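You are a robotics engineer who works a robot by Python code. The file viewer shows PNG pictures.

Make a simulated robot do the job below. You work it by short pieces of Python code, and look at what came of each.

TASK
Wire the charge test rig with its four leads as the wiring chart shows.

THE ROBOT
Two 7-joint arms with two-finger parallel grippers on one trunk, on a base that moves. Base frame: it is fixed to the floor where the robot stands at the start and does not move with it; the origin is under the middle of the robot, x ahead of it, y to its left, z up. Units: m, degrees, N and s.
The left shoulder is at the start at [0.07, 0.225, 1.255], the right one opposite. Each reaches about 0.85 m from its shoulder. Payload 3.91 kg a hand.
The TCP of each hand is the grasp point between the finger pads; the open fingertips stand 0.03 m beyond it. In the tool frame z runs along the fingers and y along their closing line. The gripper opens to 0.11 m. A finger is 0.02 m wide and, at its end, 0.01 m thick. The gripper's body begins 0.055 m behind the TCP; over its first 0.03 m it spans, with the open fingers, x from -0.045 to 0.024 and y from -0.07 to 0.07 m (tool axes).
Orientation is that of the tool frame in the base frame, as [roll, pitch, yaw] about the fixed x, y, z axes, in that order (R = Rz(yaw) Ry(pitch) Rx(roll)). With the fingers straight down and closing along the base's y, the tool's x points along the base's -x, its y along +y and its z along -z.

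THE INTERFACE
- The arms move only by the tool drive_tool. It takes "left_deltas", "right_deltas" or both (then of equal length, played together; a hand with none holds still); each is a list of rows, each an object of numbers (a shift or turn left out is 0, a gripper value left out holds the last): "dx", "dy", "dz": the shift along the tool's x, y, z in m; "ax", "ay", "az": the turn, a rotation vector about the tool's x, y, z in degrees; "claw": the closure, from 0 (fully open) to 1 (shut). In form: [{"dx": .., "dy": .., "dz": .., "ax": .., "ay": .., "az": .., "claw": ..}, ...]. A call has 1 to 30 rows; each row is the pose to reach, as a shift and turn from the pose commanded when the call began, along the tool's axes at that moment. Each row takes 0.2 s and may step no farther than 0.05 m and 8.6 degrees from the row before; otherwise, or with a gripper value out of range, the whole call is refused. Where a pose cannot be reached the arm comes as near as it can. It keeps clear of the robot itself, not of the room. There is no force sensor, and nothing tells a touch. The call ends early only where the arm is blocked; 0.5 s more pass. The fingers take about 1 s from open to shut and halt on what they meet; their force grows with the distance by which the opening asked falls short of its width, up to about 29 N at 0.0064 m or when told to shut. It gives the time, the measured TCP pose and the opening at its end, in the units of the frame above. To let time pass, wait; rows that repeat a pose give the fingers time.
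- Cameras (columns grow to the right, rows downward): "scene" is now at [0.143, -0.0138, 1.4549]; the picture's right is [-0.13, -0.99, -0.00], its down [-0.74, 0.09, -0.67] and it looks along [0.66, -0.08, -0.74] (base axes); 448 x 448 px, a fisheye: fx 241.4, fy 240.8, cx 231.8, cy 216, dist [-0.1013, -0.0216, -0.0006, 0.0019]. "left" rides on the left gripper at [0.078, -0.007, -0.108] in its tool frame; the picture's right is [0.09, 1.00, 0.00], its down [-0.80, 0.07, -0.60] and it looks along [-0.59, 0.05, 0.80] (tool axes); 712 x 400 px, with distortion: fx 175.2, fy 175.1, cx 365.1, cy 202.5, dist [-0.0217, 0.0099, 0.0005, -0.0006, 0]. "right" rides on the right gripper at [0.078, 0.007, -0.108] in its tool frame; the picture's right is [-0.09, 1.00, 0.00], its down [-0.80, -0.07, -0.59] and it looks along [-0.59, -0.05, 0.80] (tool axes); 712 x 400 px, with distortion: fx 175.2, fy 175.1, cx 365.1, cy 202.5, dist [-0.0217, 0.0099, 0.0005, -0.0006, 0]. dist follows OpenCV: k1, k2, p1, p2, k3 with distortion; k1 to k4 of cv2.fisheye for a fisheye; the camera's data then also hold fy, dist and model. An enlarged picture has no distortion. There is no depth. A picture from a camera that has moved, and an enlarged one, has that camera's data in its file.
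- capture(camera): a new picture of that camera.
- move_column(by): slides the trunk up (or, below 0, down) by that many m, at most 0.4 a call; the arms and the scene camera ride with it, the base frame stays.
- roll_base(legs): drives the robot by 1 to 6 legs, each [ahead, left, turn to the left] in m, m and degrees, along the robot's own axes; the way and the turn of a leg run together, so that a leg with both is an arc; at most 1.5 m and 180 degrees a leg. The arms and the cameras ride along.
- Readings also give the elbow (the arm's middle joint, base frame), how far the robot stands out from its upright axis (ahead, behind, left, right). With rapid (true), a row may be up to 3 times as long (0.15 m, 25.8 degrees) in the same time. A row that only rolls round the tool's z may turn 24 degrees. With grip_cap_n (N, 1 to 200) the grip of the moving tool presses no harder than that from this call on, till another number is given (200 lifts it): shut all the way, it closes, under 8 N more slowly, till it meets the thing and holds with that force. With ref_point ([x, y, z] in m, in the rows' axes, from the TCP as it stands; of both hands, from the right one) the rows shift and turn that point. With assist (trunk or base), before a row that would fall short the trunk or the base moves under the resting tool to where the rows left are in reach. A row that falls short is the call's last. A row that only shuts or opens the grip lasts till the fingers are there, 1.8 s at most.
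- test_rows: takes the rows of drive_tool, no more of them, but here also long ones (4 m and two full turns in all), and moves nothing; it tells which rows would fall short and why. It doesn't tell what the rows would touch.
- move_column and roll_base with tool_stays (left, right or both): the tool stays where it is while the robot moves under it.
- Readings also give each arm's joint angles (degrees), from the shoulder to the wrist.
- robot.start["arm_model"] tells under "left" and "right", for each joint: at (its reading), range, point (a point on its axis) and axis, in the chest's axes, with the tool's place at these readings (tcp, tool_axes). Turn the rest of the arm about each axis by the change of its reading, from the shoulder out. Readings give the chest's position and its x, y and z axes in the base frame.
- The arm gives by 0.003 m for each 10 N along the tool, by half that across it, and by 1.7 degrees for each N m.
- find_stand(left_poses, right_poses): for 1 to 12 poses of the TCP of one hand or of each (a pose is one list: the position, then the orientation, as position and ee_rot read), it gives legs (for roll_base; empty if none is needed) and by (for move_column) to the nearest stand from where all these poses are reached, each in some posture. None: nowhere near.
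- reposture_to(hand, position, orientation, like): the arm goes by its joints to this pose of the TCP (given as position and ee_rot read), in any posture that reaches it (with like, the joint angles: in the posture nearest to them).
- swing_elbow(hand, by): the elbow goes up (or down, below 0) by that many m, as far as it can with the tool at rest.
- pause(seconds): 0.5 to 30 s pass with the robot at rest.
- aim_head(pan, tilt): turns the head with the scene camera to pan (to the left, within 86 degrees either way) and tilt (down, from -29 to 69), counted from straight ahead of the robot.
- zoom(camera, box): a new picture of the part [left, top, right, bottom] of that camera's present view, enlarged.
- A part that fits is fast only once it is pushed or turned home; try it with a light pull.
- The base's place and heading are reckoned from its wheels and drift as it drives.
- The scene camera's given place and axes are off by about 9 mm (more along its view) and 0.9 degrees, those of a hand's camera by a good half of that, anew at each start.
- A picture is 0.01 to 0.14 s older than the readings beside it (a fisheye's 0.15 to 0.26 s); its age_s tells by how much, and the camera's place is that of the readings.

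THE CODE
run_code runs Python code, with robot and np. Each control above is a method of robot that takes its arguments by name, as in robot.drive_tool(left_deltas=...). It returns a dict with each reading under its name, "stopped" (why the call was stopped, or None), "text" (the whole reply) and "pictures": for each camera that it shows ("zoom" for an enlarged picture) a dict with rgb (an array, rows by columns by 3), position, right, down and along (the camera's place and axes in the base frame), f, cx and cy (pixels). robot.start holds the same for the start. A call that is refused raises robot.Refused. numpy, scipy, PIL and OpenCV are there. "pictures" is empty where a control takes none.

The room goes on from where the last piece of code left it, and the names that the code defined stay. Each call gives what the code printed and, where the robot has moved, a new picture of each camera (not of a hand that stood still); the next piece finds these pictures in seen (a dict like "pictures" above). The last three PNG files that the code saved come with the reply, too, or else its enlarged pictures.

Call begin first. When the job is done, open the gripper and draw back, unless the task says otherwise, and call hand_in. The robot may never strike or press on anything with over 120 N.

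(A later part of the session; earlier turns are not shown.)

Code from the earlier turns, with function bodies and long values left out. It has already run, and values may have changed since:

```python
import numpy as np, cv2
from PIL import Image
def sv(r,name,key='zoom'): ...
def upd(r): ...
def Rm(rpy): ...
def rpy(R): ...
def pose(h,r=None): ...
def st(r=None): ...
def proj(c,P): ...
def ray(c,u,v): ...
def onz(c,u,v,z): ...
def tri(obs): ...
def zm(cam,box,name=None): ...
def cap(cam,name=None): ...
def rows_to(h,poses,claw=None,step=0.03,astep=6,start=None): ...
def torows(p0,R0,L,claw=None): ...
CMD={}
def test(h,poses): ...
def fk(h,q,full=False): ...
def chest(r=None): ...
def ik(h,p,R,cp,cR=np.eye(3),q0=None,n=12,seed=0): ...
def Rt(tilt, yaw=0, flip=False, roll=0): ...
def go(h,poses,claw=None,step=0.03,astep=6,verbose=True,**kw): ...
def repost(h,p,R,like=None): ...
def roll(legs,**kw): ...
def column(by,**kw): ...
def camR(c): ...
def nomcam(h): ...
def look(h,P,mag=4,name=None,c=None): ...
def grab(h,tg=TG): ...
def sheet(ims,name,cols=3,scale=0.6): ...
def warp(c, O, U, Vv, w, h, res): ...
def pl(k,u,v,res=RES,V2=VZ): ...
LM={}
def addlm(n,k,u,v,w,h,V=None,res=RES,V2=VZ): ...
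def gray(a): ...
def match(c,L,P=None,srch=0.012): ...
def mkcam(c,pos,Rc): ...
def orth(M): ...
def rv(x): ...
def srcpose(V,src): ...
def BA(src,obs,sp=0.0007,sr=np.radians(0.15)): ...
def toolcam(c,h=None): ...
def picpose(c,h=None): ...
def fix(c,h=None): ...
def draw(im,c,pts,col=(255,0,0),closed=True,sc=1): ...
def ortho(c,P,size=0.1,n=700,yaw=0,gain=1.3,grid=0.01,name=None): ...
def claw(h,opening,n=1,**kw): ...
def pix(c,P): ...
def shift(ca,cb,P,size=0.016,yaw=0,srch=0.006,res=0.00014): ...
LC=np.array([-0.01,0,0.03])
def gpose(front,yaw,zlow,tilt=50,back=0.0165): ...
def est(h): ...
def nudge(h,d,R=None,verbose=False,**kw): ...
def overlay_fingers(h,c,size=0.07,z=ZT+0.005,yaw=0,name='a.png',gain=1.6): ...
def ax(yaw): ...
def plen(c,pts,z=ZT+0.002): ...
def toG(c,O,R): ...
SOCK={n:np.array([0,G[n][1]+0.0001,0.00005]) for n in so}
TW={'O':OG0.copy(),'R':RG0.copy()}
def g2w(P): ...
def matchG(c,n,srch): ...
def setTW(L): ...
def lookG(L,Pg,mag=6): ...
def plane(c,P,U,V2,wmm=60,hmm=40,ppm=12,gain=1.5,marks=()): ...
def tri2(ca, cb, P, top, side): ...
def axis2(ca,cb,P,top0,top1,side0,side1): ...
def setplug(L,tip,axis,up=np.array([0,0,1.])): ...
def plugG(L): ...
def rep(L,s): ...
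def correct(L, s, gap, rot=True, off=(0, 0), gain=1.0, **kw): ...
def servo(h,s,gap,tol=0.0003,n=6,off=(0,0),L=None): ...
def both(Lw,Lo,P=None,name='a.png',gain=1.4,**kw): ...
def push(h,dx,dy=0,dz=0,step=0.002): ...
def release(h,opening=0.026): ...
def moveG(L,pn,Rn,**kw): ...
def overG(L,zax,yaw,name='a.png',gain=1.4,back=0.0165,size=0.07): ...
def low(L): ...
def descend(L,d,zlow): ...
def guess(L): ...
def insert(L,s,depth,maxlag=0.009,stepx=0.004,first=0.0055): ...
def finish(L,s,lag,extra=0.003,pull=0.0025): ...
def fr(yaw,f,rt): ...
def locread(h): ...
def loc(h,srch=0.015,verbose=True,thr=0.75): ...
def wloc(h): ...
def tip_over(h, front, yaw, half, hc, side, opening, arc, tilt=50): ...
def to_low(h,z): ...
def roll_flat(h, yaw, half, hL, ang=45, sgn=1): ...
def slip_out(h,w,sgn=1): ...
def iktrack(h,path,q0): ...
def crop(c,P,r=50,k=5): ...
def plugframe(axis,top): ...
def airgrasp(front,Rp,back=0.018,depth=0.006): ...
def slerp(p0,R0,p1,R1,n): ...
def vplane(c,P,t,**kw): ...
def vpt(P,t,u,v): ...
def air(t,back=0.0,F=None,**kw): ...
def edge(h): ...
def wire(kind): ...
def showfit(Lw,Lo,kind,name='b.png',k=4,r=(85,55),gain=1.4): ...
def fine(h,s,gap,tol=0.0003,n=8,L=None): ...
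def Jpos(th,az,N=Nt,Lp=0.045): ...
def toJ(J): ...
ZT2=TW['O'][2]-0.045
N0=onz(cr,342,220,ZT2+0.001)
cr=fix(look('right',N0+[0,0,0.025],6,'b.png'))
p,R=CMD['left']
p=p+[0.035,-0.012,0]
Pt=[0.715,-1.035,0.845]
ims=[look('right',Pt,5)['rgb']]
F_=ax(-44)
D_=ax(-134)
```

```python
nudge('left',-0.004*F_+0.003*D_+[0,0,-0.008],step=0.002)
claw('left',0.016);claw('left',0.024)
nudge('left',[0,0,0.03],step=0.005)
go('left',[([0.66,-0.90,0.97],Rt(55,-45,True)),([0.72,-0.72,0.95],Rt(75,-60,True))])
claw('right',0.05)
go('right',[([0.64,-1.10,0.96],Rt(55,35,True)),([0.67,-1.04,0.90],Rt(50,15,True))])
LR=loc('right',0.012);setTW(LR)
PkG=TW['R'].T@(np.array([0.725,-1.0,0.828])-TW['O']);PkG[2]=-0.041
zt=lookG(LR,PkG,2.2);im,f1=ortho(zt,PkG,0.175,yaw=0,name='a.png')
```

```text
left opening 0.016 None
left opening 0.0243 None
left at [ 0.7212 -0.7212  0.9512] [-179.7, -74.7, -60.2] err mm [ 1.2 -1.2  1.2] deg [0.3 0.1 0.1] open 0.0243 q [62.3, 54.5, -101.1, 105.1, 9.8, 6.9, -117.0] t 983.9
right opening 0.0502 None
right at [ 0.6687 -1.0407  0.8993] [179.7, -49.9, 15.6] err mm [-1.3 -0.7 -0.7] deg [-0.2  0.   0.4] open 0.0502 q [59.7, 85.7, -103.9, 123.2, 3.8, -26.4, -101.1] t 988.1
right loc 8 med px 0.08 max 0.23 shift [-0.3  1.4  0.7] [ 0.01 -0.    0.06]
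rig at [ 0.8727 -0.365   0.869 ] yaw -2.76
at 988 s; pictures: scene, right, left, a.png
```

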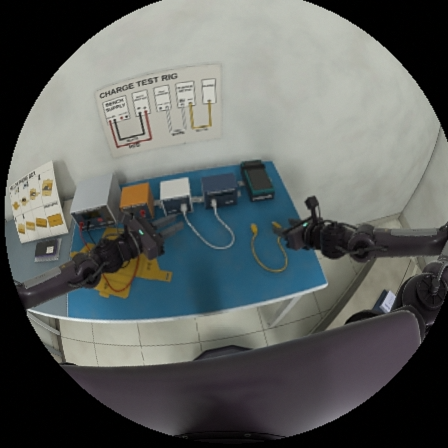

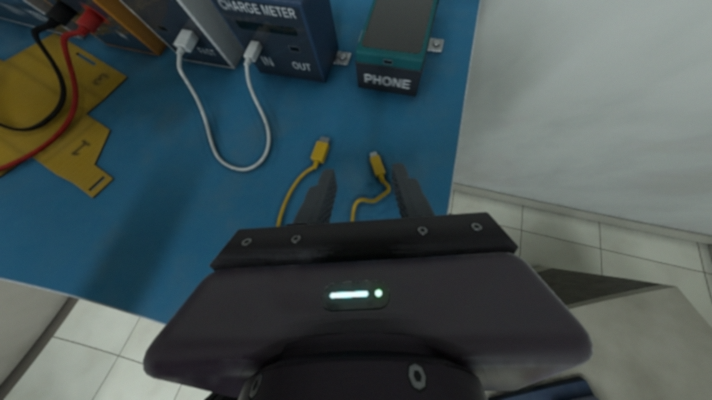

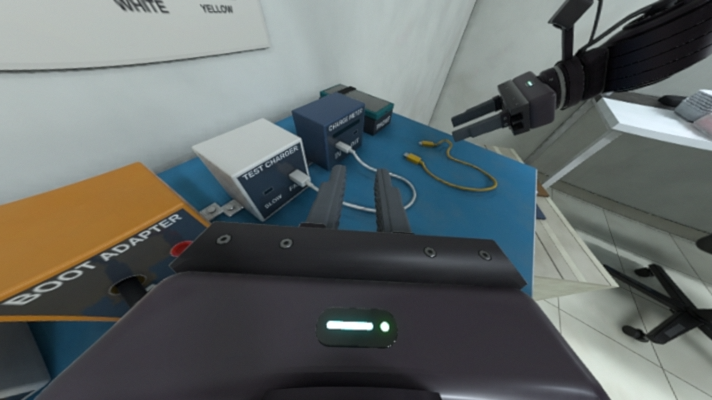

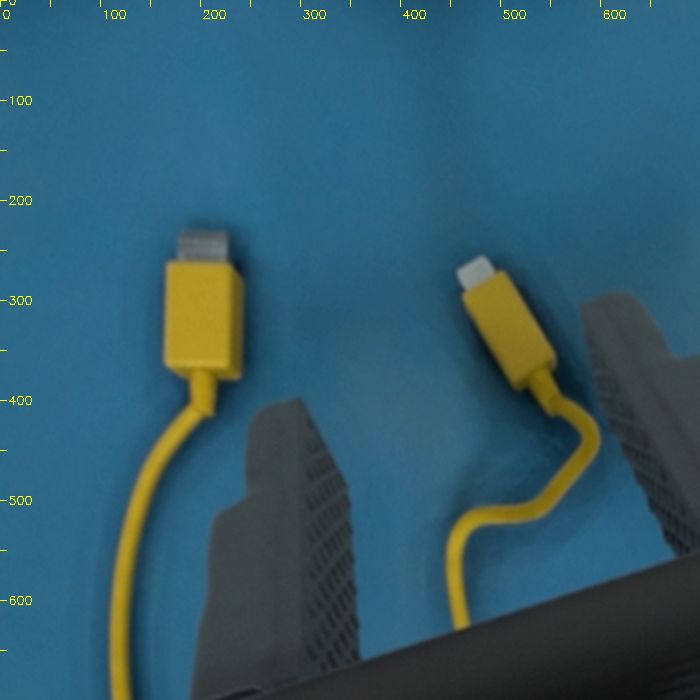

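```python
YA=f1(203,268)
claw('right',0.028)
pg,Rg=gpose(f1(486,287),30.5,-0.0442,back=0.0172)
LL=loc('left',0.012);z=lookG(LL,f1(510,330),6);Image.fromarray(cv2.convertScaleAbs(z['rgb'],alpha=1.4)).save('b.png')
LR=moveG(LR,pg+[0,0,0.016],Rg,step=0.01)
f=overG(LR,-0.0413,30.5)
```

```text
right opening 0.028 None
left loc 11 med px 0.05 max 0.18 shift [-0.5  0.9  1.3] [-0.05 -0.13 -0.05]
low corner [-114.5 -684.1  -27.3] n 5 rpy [-179.9  -49.9   30.2]
at 991 s; pictures: scene, right, b.png, a.png
```

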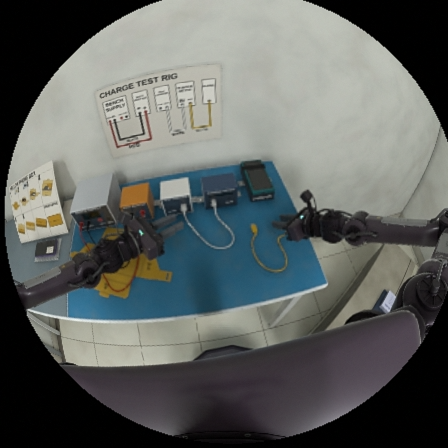

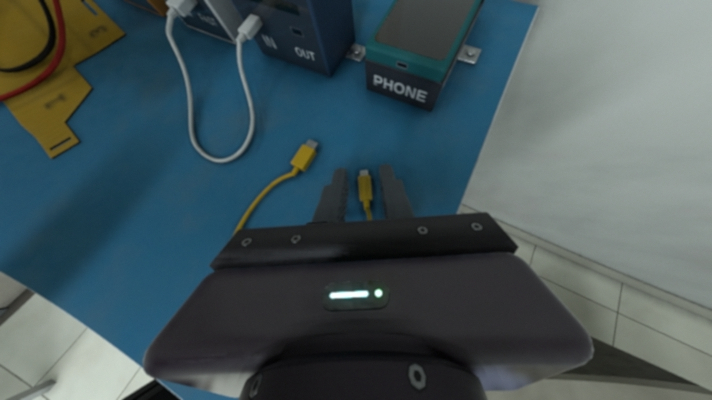

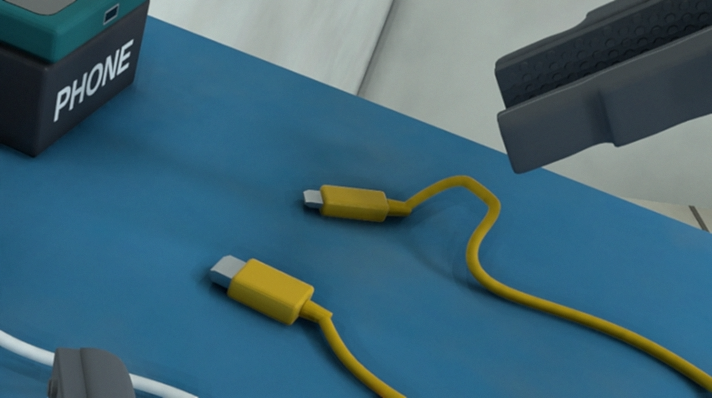

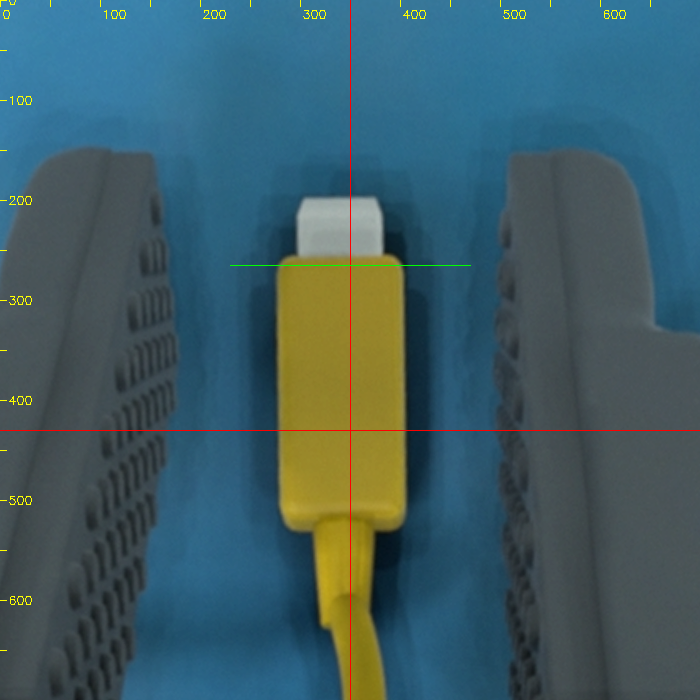

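```python
LR=descend(LR,fr(30.5,-0.0008,-0.0002),-0.0441)
claw('right',0)
nudge('right',[0,0,0.03],step=0.006)
go('right',[(g2w(SOCK['PH']+[-0.085,0,0.03]),TW['R']@Rt(50,0,True))],step=0.006,astep=3)
claw('left',0.02)
go('left',(g2w([-0.12,-0.50,0.062]),TW['R']@Rt(78,-58,True)))
LL=loc('left',0.008);LR=loc('right',0.008)
tipT=LC+Rt(50,0,True).T@np.array([0.0172+0.007,0,0.003])
zr,zl,Pc=both(LR,LL,guess(LR),wmm=44,hmm=30,ppm=16,gain=1.2)
```

```text
[-0.0016  0.0002  0.0019]
[ 0.0006 -0.0004 -0.0001]
right opening 0.0113 None
right at [ 0.7542 -1.0273  0.8987] [179.9, -50.1, -2.1] err mm [-1.4 -0.4 -0.4] deg [-0.1 -0.1  0.6] open 0.0113 q [64.7, 68.3, -99.3, 112.3, -8.5, -45.3, -79.0] t 998.6
left opening 0.0203 None
left at [ 0.7274 -0.8603  0.9298] [178.9, -77.9, -59.7] err mm [-1.3 -1.7 -1.2] deg [-0.   0.2 -0. ] open 0.0203 q [57.6, 31.0, -99.5, 92.5, 13.9, -2.0, -118.6] t 1001.7
left loc 7 med px 0.04 max 0.1 shift [-1.  -1.   2.1] [-0.06 -0.14 -0.06]
right loc 10 med px 0.14 max 0.62 shift [-0.5 -0.7  0.5] [ 0.12 -0.06 -0.  ]
at 1002 s; pictures: scene, right, left, a.png
```

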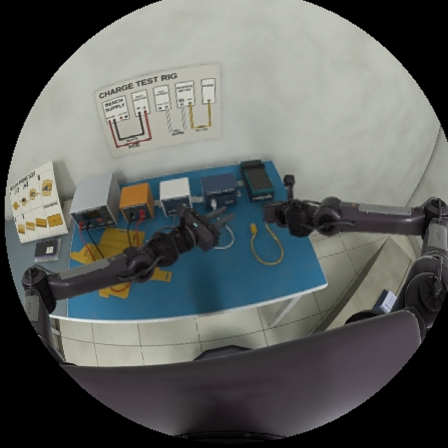

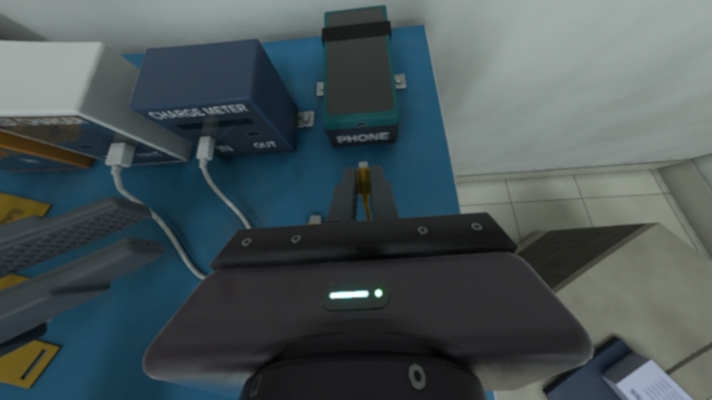

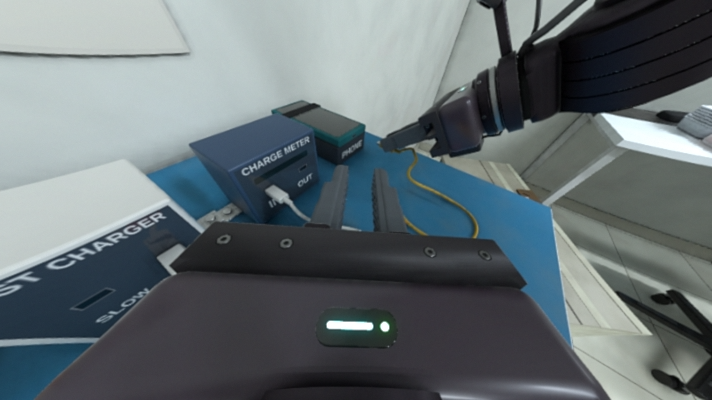

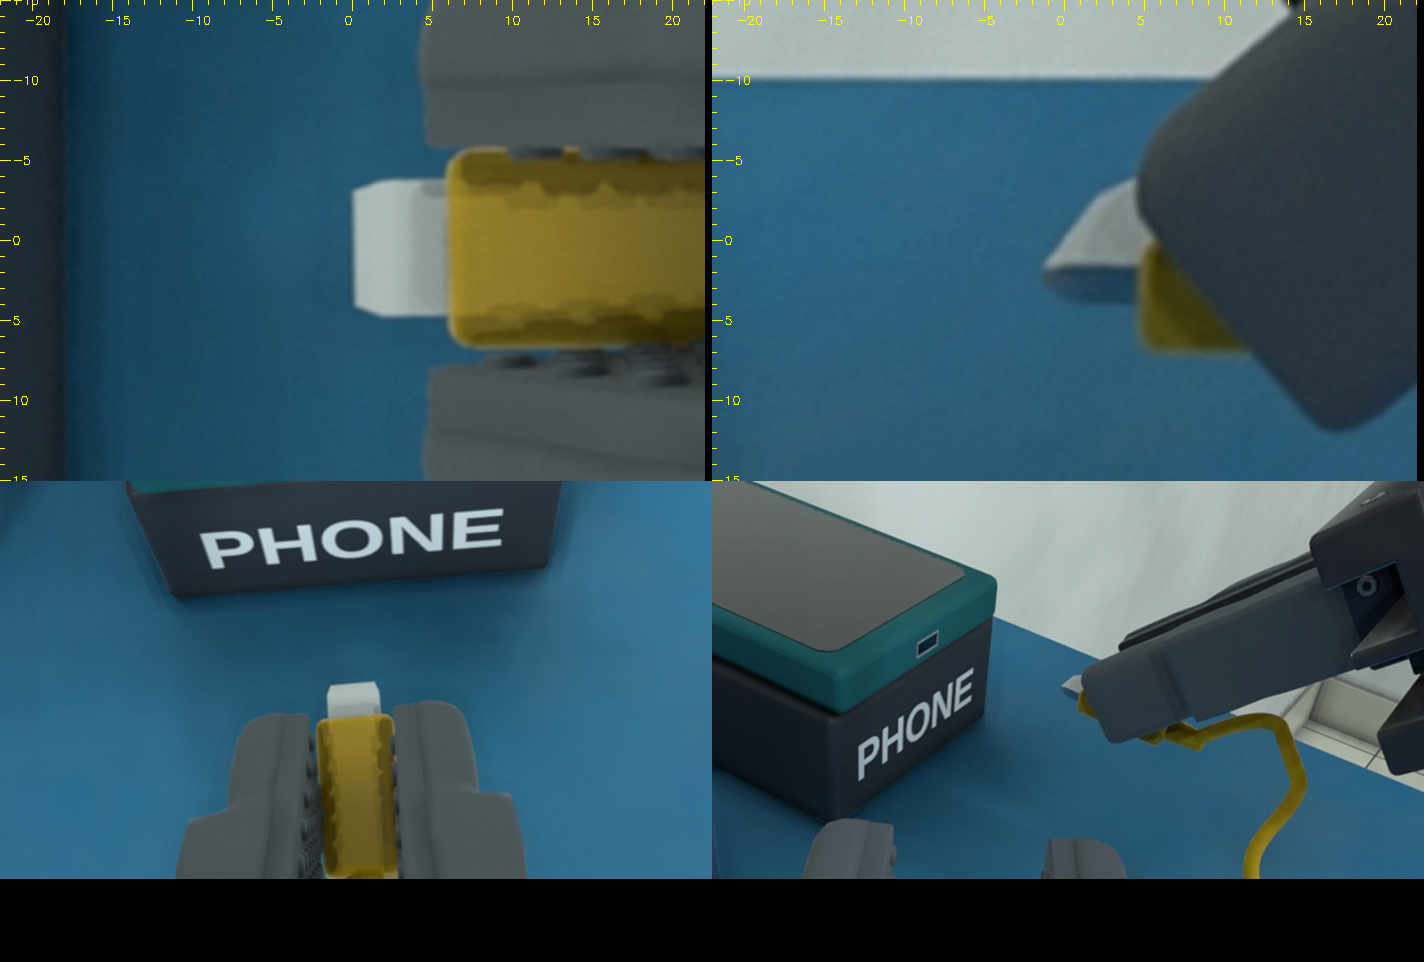

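```python
import inspect
print(SOCK['PH'], Pc)
ctr,res=tri2(zr,zl,Pc,(0.15,0.5),(0.15,0.1))
d=axis2(zr,zl,Pc,(3,0.45),(20,0.45),(6,6.9),(11,6.9))
print(ctr,res,d)
setplug(LR,ctr,d); showfit(LR,LL,'C')
```

```text
[ 0.00000000e+00 -6.66838224e-01  5.00000000e-05] [-0.04662087 -0.66748545  0.0057693 ]
[-0.04694905 -0.66700615  0.00598818] [0.0001, 0.0001] [ 1. -0. -0.]
tip [-0.0469 -0.667   0.006 ] plug rpy [-0.  0.  0.] in tool [ 0.0078 -0.0005  0.0462]
at 1002 s; pictures: b.png
```

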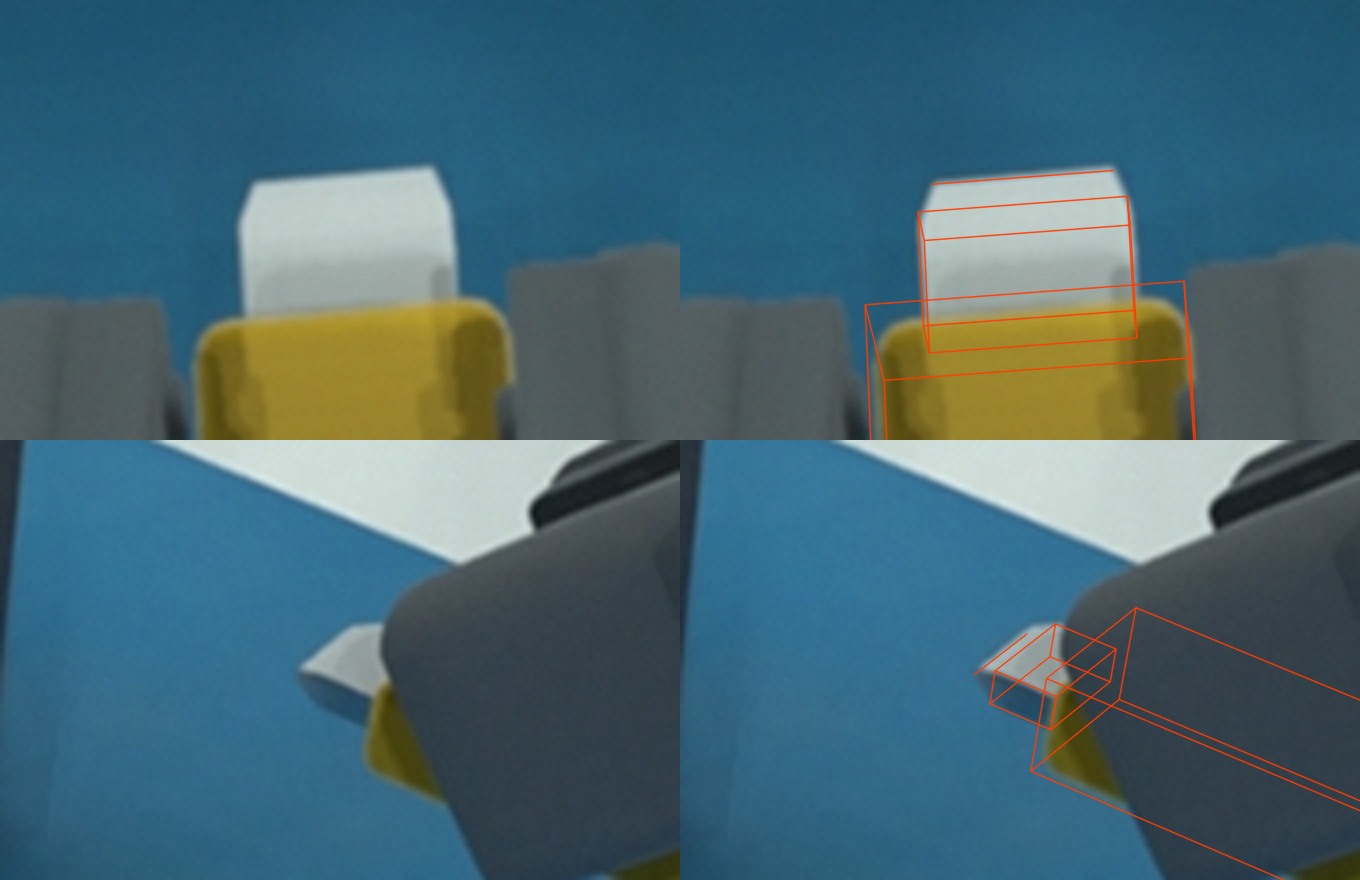

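```python
LR=servo('right','PH',0.010,n=1,L=LR); LR=servo('right','PH',0.003,n=1,L=LR); LR=fine('right','PH',0.002,L=LR)
LL=loc('left',0.006); both(LR,LL,SOCK['PH'],wmm=44,hmm=30,ppm=16,gain=1.6)
```

```text
tip-socket mm [-46.95  -0.17   5.94] rpy [0. 0. 0.]
   tip-socket mm [-9.14  0.25 -0.37] rpy [-0.01 -0.01 -0.02]
   tip-socket mm [-9.14  0.25 -0.37] rpy [-0.01 -0.01 -0.02]
   tip-socket mm [-2.63  0.27 -0.22] rpy [-0.02  0.02 -0.02]
   tip-socket mm [-2.63  0.27 -0.22] rpy [-0.02  0.02 -0.02]
left loc 6 med px 0.05 max 0.2 shift [-1.2 -0.6  2.1] [-0.03 -0.13 -0.06]
at 1005 s; pictures: scene, right, a.png
```

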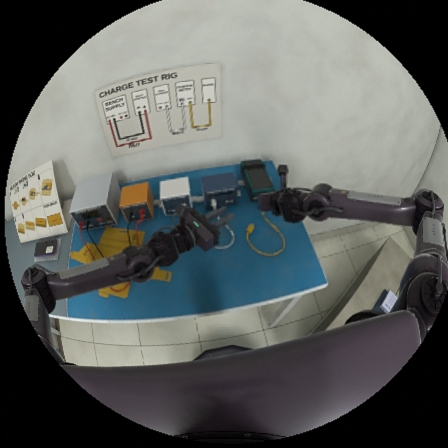

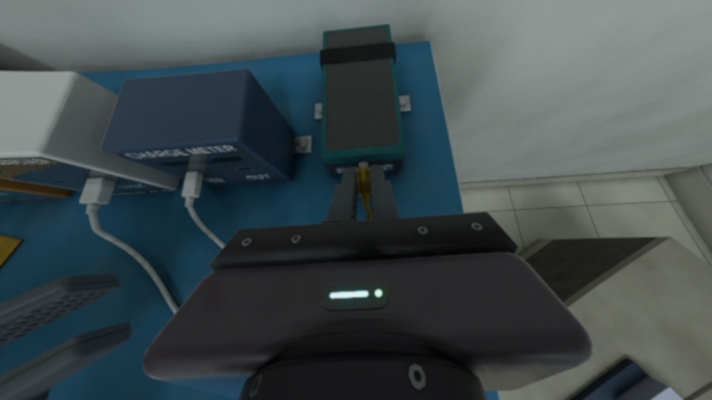

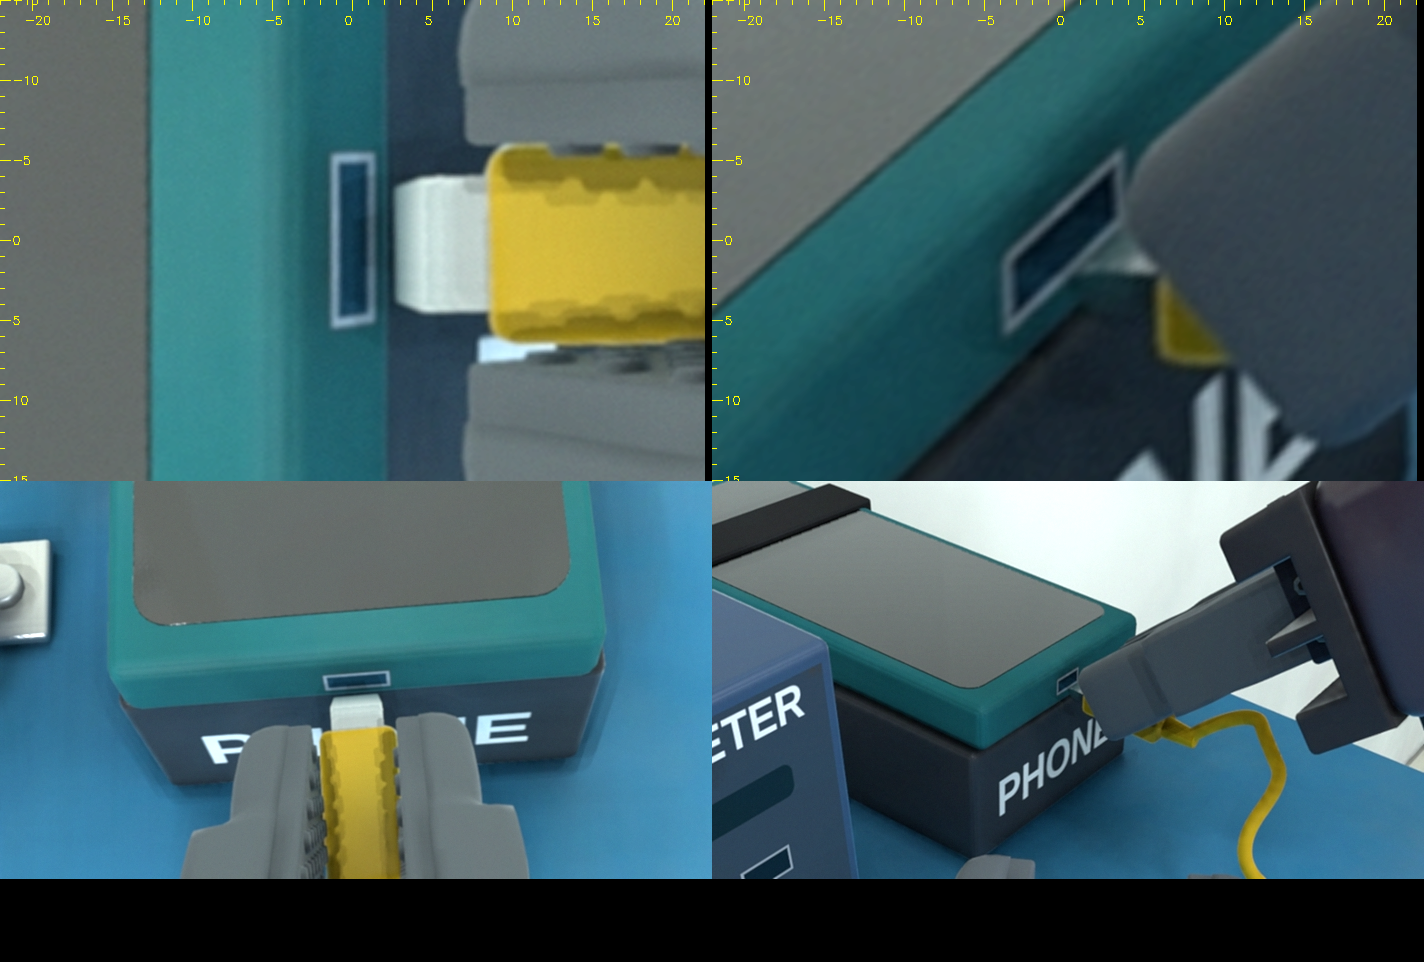

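```python
LR,lag=insert(LR,'PH',0.0062,maxlag=0.008,stepx=0.0025,first=0.0035)
LL=loc('left',0.006); both(LR,LL,SOCK['PH'],wmm=44,hmm=30,ppm=16,gain=1.6)
```

```text
tip-socket mm [-2.63  0.27 -0.22] rpy [-0.02  0.02 -0.02]
   tip-socket mm [-0.26  0.38 -0.14] rpy [-0.03  0.25 -0.07]
      lag mm 1.1 n 6
   tip-socket mm [ 1.11  0.72 -0.21] rpy [-0.06  0.42 -0.29]
      lag mm 2.3 n 6
   tip-socket mm [ 1.63  0.71 -0.21] rpy [-0.18  0.65 -0.32]
      lag mm 4.2 n 6
   tip-socket mm [ 3.2   0.34 -0.18] rpy [-0.18  0.82 -0.23]
      lag mm 5.2 n 6
   tip-socket mm [ 6.56 -0.04 -0.1 ] rpy [-0.16  0.72 -0.25]
      lag mm 4.3 n 6
left loc 6 med px 0.09 max 0.1 shift [-1.4 -0.6  2. ] [-0.02 -0.14 -0.08]
at 1011 s; pictures: scene, right, a.png
```

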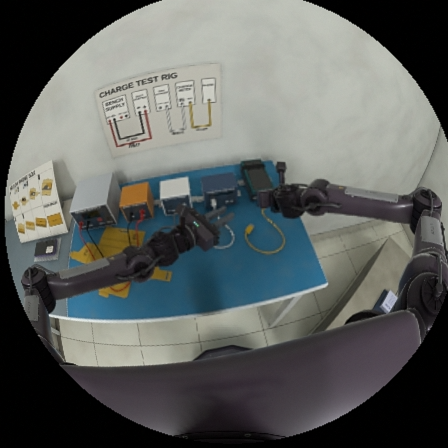

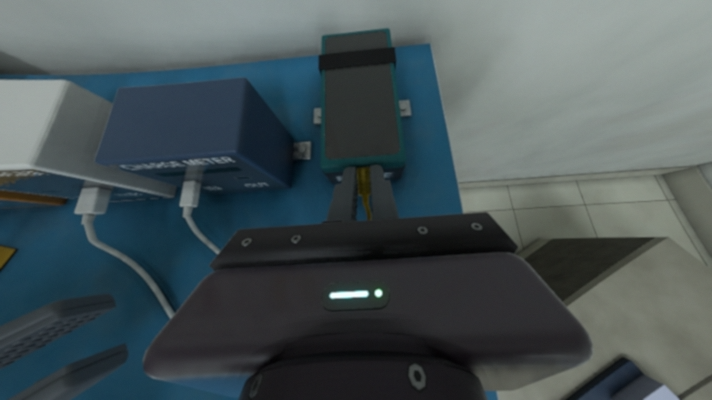

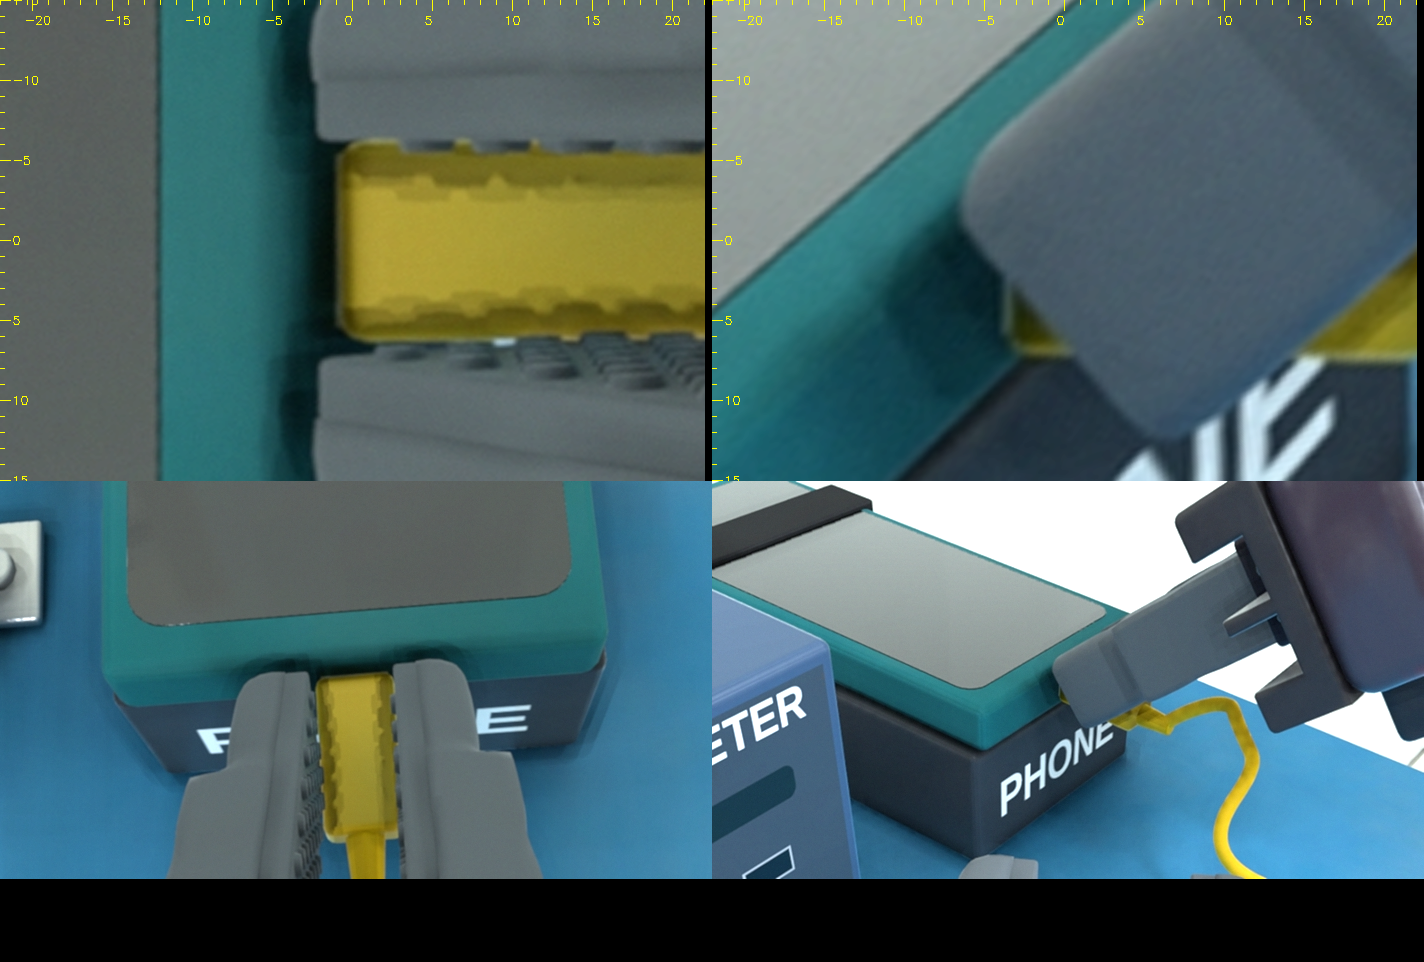

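```python
LR,dx=finish(LR,'PH',lag,extra=0.002,pull=0.002)
print(dx)
```

```text
tip-socket mm [ 6.56 -0.04 -0.1 ] rpy [-0.16  0.72 -0.25]
   tip-socket mm [ 6.9  -0.04 -0.09] rpy [-0.18  0.78 -0.26]
  pressed: moved 0.35 lag 6.0
   tip-socket mm [ 6.88 -0.11  0.15] rpy [-0.01  0.13 -0.46]
  pulled: moved -0.02
   tip-socket mm [ 6.88 -0.09  0.16] rpy [ 0.    0.25 -0.39]
-2.00384580021154e-05
at 1015 s; pictures: scene, 1616_zoom.png, 1617_zoom.png, 1618_zoom.png
```

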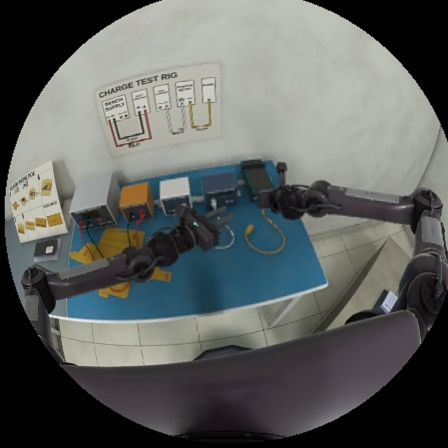

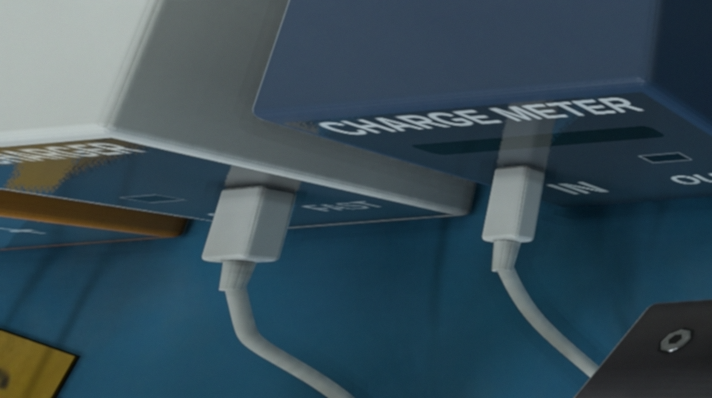

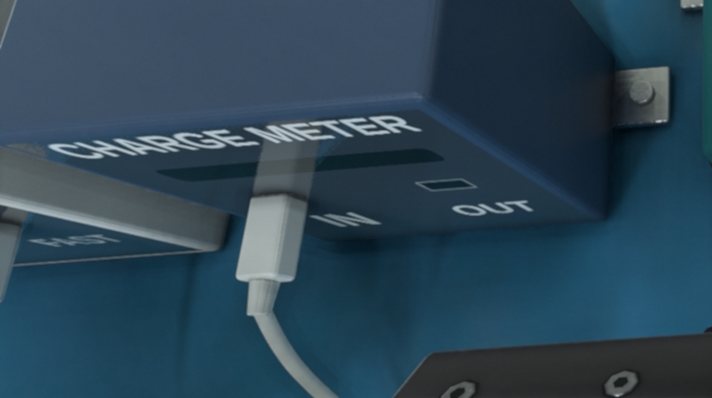

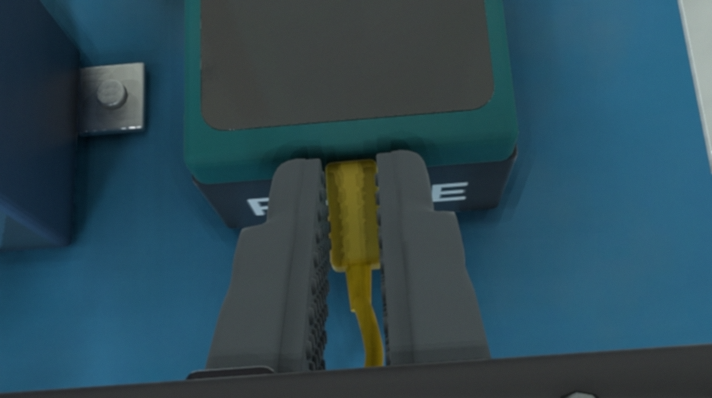

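```python
release('right',0.024)
LM['PH']['k']='off'
print(YA, {k:(v['k']) for k,v in LM.items()})
print(st if not callable(st) else st())
```

```text
right opening 0.0243 None
[-0.09649466 -0.60479283 -0.041     ] {'4V+': 'supply', '4V-': 'off', '12V+': 'supply', '12V-': 'supply', 't4V+': 'supply', 't4V-': 'off', 't12V+': 'supply', 'B+': 'off', 'tplus': 'off', 'tBOOT': 'boot', 'tPTER': 'boot', 'SLOW': 'chg', 'FAST': 'off', 'tSLOW': 'chg', 'tFAST': 'off', 'tTEST': 'chg', 'tRGER': 'chg', 'IN': 'off', 'OUT': 'meter', 'tIN': 'off', 'tOUT': 'meter', 'tCHAR': 'meter', 'tETER': 'meter', 'PH': 'off', 'tPHO': 'phone', 'tNE': 'phone', 'c3': 'card', 'cslot': 'card', 'B-': 'off'}
left [0.7286, -0.8607, 0.9309] [179.0, -77.7, -59.7] 0.0203 [57.8, 31.2, -99.4, 92.9, 13.6, -2.2, -118.5]
right [0.7679, -1.0279, 0.9516] [179.9, -50.2, -2.5] 0.0243 [70.9, 70.3, -94.1, 115.9, -24.0, -45.2, -69.9]
base [0.2017, -0.7615, 0.7] chest [0.2087, -0.7625, 1.2511] t 1018.4 stopped None
None
at 1018 s; pictures: scene, right
```

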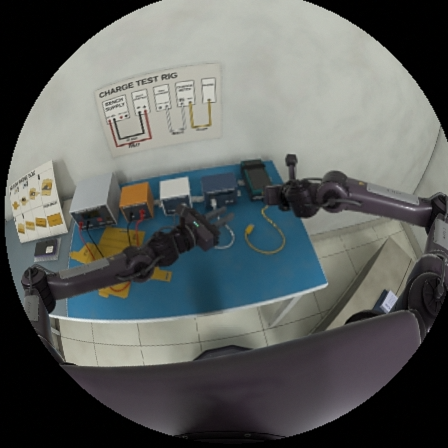

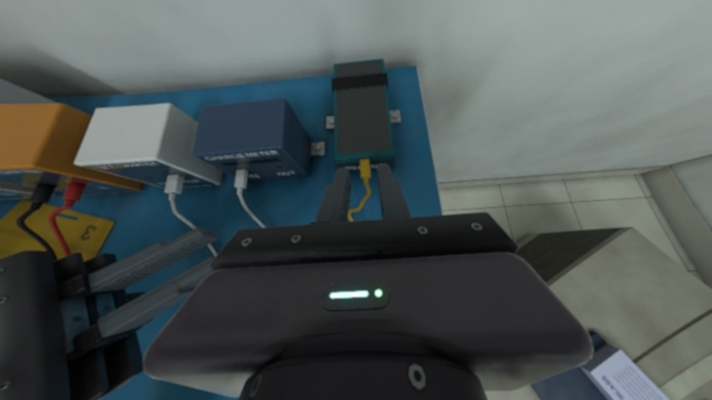

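```python
print(SOCK['OUT'])
go('left',(g2w([-0.115,-0.38,0.062]),TW['R']@Rt(78,-62,True)))
go('right',(g2w(np.array([YA[0]-0.055,YA[1],0.045])),TW['R']@Rt(50,0,True)))
LR=loc('right'); 
c=lookG(LR,YA,3); ortho(c,YA,0.1,yaw=0,name='a.png')
```

```text
[ 0.00000000e+00 -5.47980899e-01  5.00000000e-05]
left at [ 0.7386 -0.7376  0.9292] [178.2, -77.9, -62.9] err mm [-0.9  1.4 -1.8] deg [-0.1  0.4  0.1] open 0.0203 q [60.5, 47.8, -100.9, 95.0, 11.8, 15.5, -117.0] t 1019.9
right at [ 0.6904 -0.9614  0.9125] [179.7, -50.1, -2.4] err mm [-1.8  0.3 -1.5] deg [-0.2 -0.1  0.1] open 0.0243 q [64.1, 65.9, -103.4, 124.9, -3.7, -60.7, -79.5] t 1021.7
right loc 10 med px 0.06 max 0.32 shift [-1.2  0.1  1.8] [ 0.08 -0.08 -0.09]
at 1022 s; pictures: scene, right, left, a.png
```

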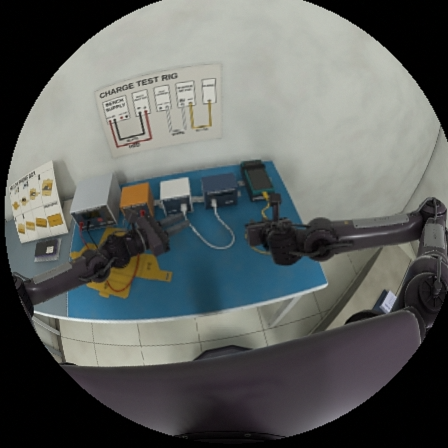

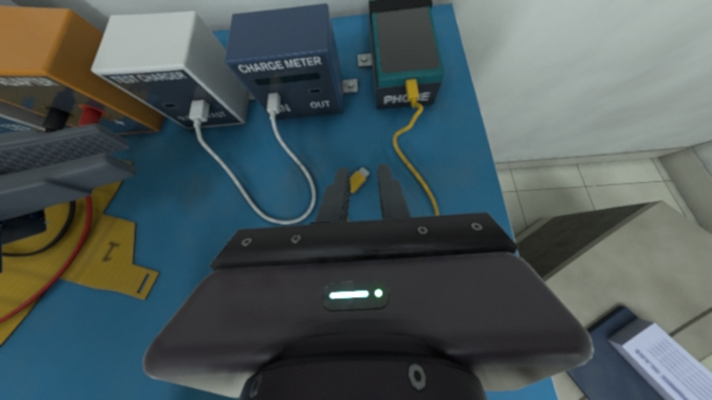

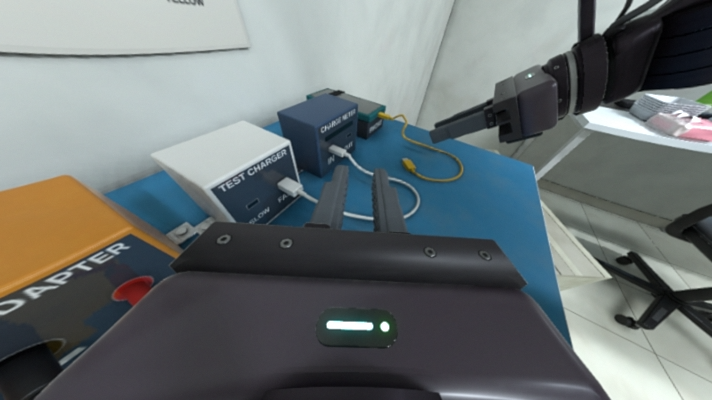

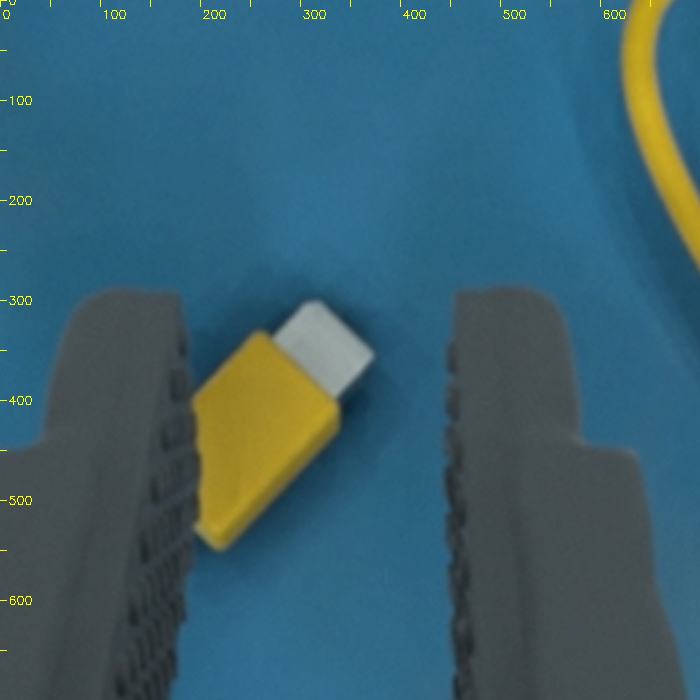

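```python
yaw=-44
front=YA+np.array([(350-368)/7000,(350-302)/7000,0]); front[2]=-0.0407
print(front)
pg,Rg=gpose(front,yaw,-0.044,back=0.0172)
print(pg)
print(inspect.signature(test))
print(test('right',[(g2w(pg+[0,0,0.05]),TW['R']@Rg),(g2w(pg),TW['R']@Rg)]))
LL=loc('left')
c=lookG(LL,front,3); ortho(c,front,0.2,yaw=0,name='b.png')
c=lookG(LR,front,2); ortho(c,front,0.2,yaw=0,name='a.png')
```

```text
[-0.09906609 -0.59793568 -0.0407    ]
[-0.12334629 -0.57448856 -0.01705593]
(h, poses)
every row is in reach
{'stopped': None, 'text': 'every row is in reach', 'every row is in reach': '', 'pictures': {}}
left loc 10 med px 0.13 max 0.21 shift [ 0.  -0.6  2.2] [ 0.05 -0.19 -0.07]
at 1022 s; pictures: scene, b.png, a.png
```

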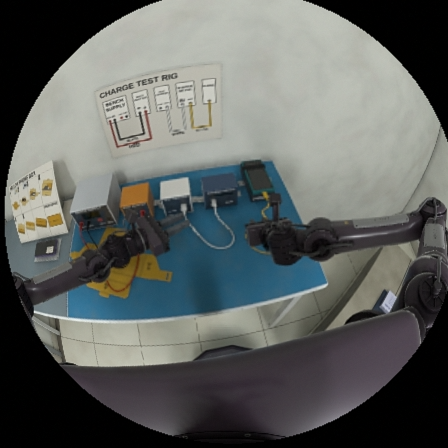

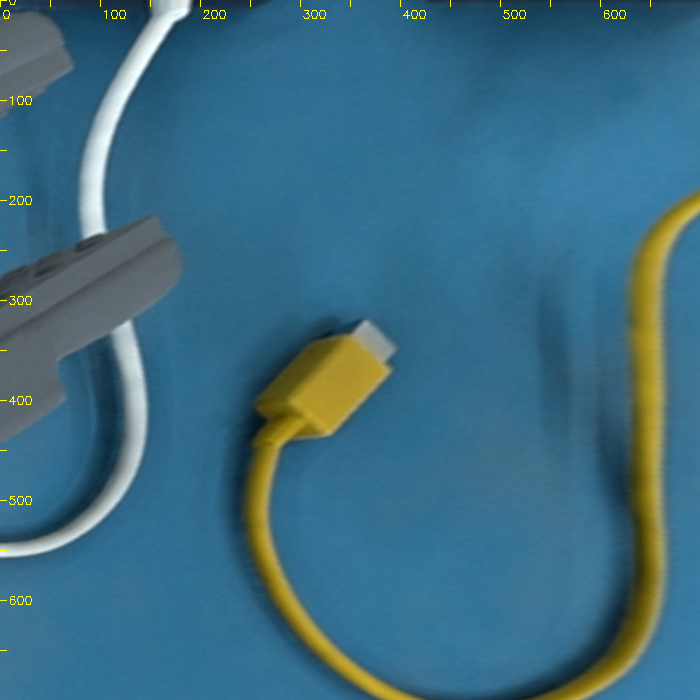

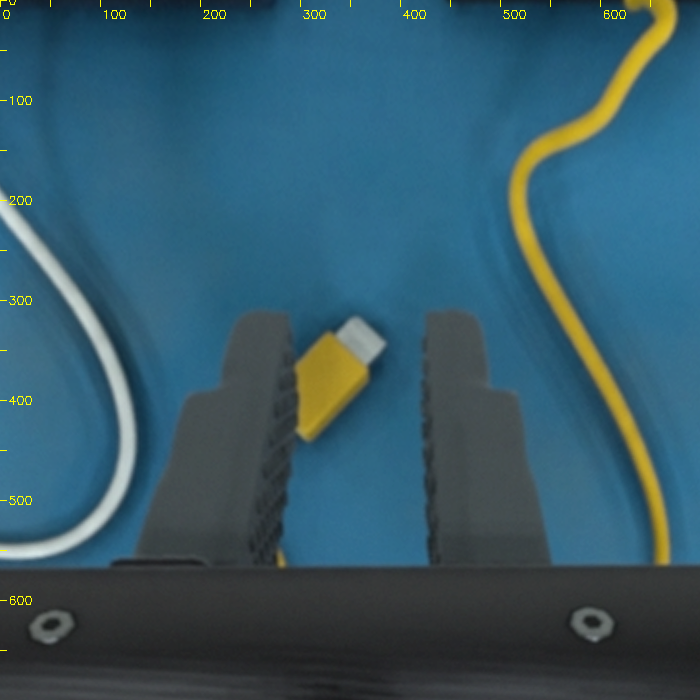

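```python
go('left',(g2w([-0.115,-0.33,0.085]),TW['R']@Rt(78,-62,True)))
claw('right',0.034)
go('right',(g2w(pg+[0,0,0.045]),TW['R']@Rg))
LR=loc('right')
LR=moveG(LR,pg+[0,0,0.014],Rg,step=0.01); overG(LR,-0.0407,yaw)
```

```text
left at [ 0.7411 -0.6899  0.9512] [178.3, -77.7, -62.9] err mm [-0.8 -0.9 -2.8] deg [0.1 0.5 0.2] open 0.0203 q [62.8, 55.4, -100.2, 97.9, 9.7, 20.2, -115.8] t 1022.7
right opening 0.034 None
right at [ 0.7209 -0.9334  0.8971] [179.8, -50.4, -46.3] err mm [-0.9 -0.6  0.1] deg [-0.4 -0.2  0.3] open 0.034 q [34.2, 32.9, -62.1, 103.0, -20.9, -103.2, -60.2] t 1026.4
right loc 7 med px 0.07 max 0.12 shift [-1.6  0.1  1.2] [-0.09 -0.06 -0.11]
low corner [-111.1 -586.9  -30.5] n 6 rpy [-179.7  -50.1  -44.3]
at 1028 s; pictures: scene, right, left, a.png
```

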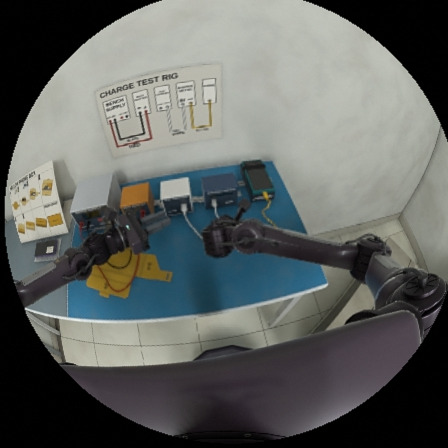

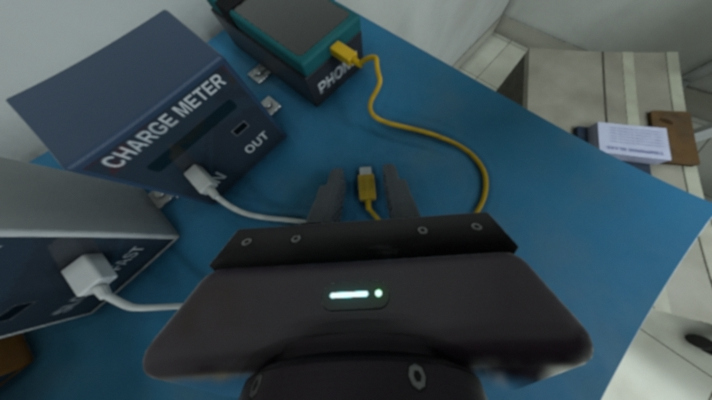

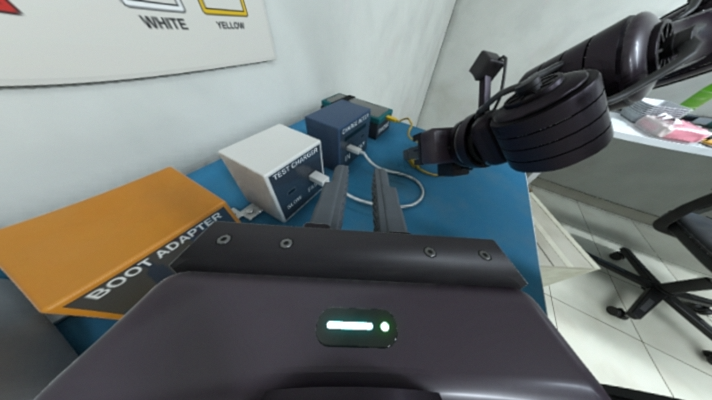

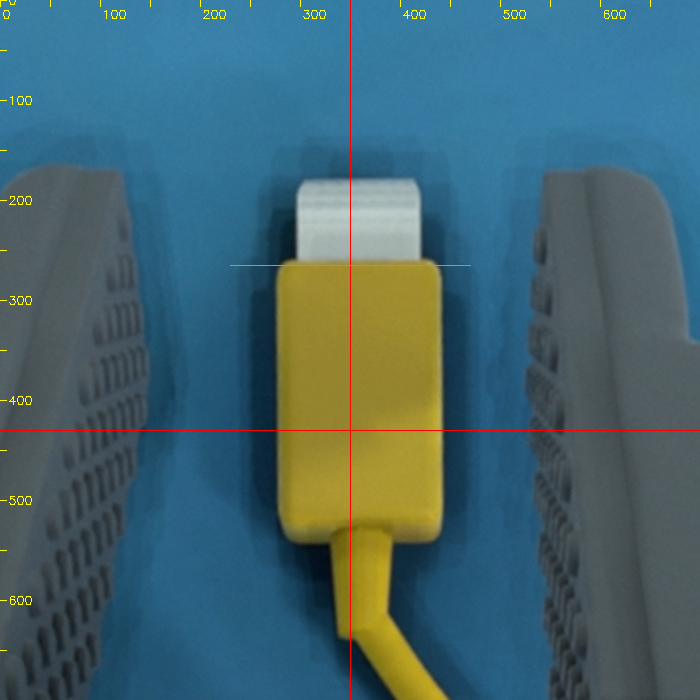

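```python
LR=descend(LR,fr(yaw,0.0,0.0015),-0.044)
claw('right',0)
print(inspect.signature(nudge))
nudge('right',[0,0,0.03])
LR=loc('right')
c=lookG(LR,front+[0,0,0.03],4); ortho(c,front+[0,0,0.03],0.1,yaw=yaw,name='a.png')
```

```text
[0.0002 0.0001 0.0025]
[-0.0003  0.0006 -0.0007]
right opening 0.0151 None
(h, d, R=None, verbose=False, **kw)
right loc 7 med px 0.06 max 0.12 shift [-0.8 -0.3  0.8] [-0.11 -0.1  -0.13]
at 1032 s; pictures: scene, right, a.png
```

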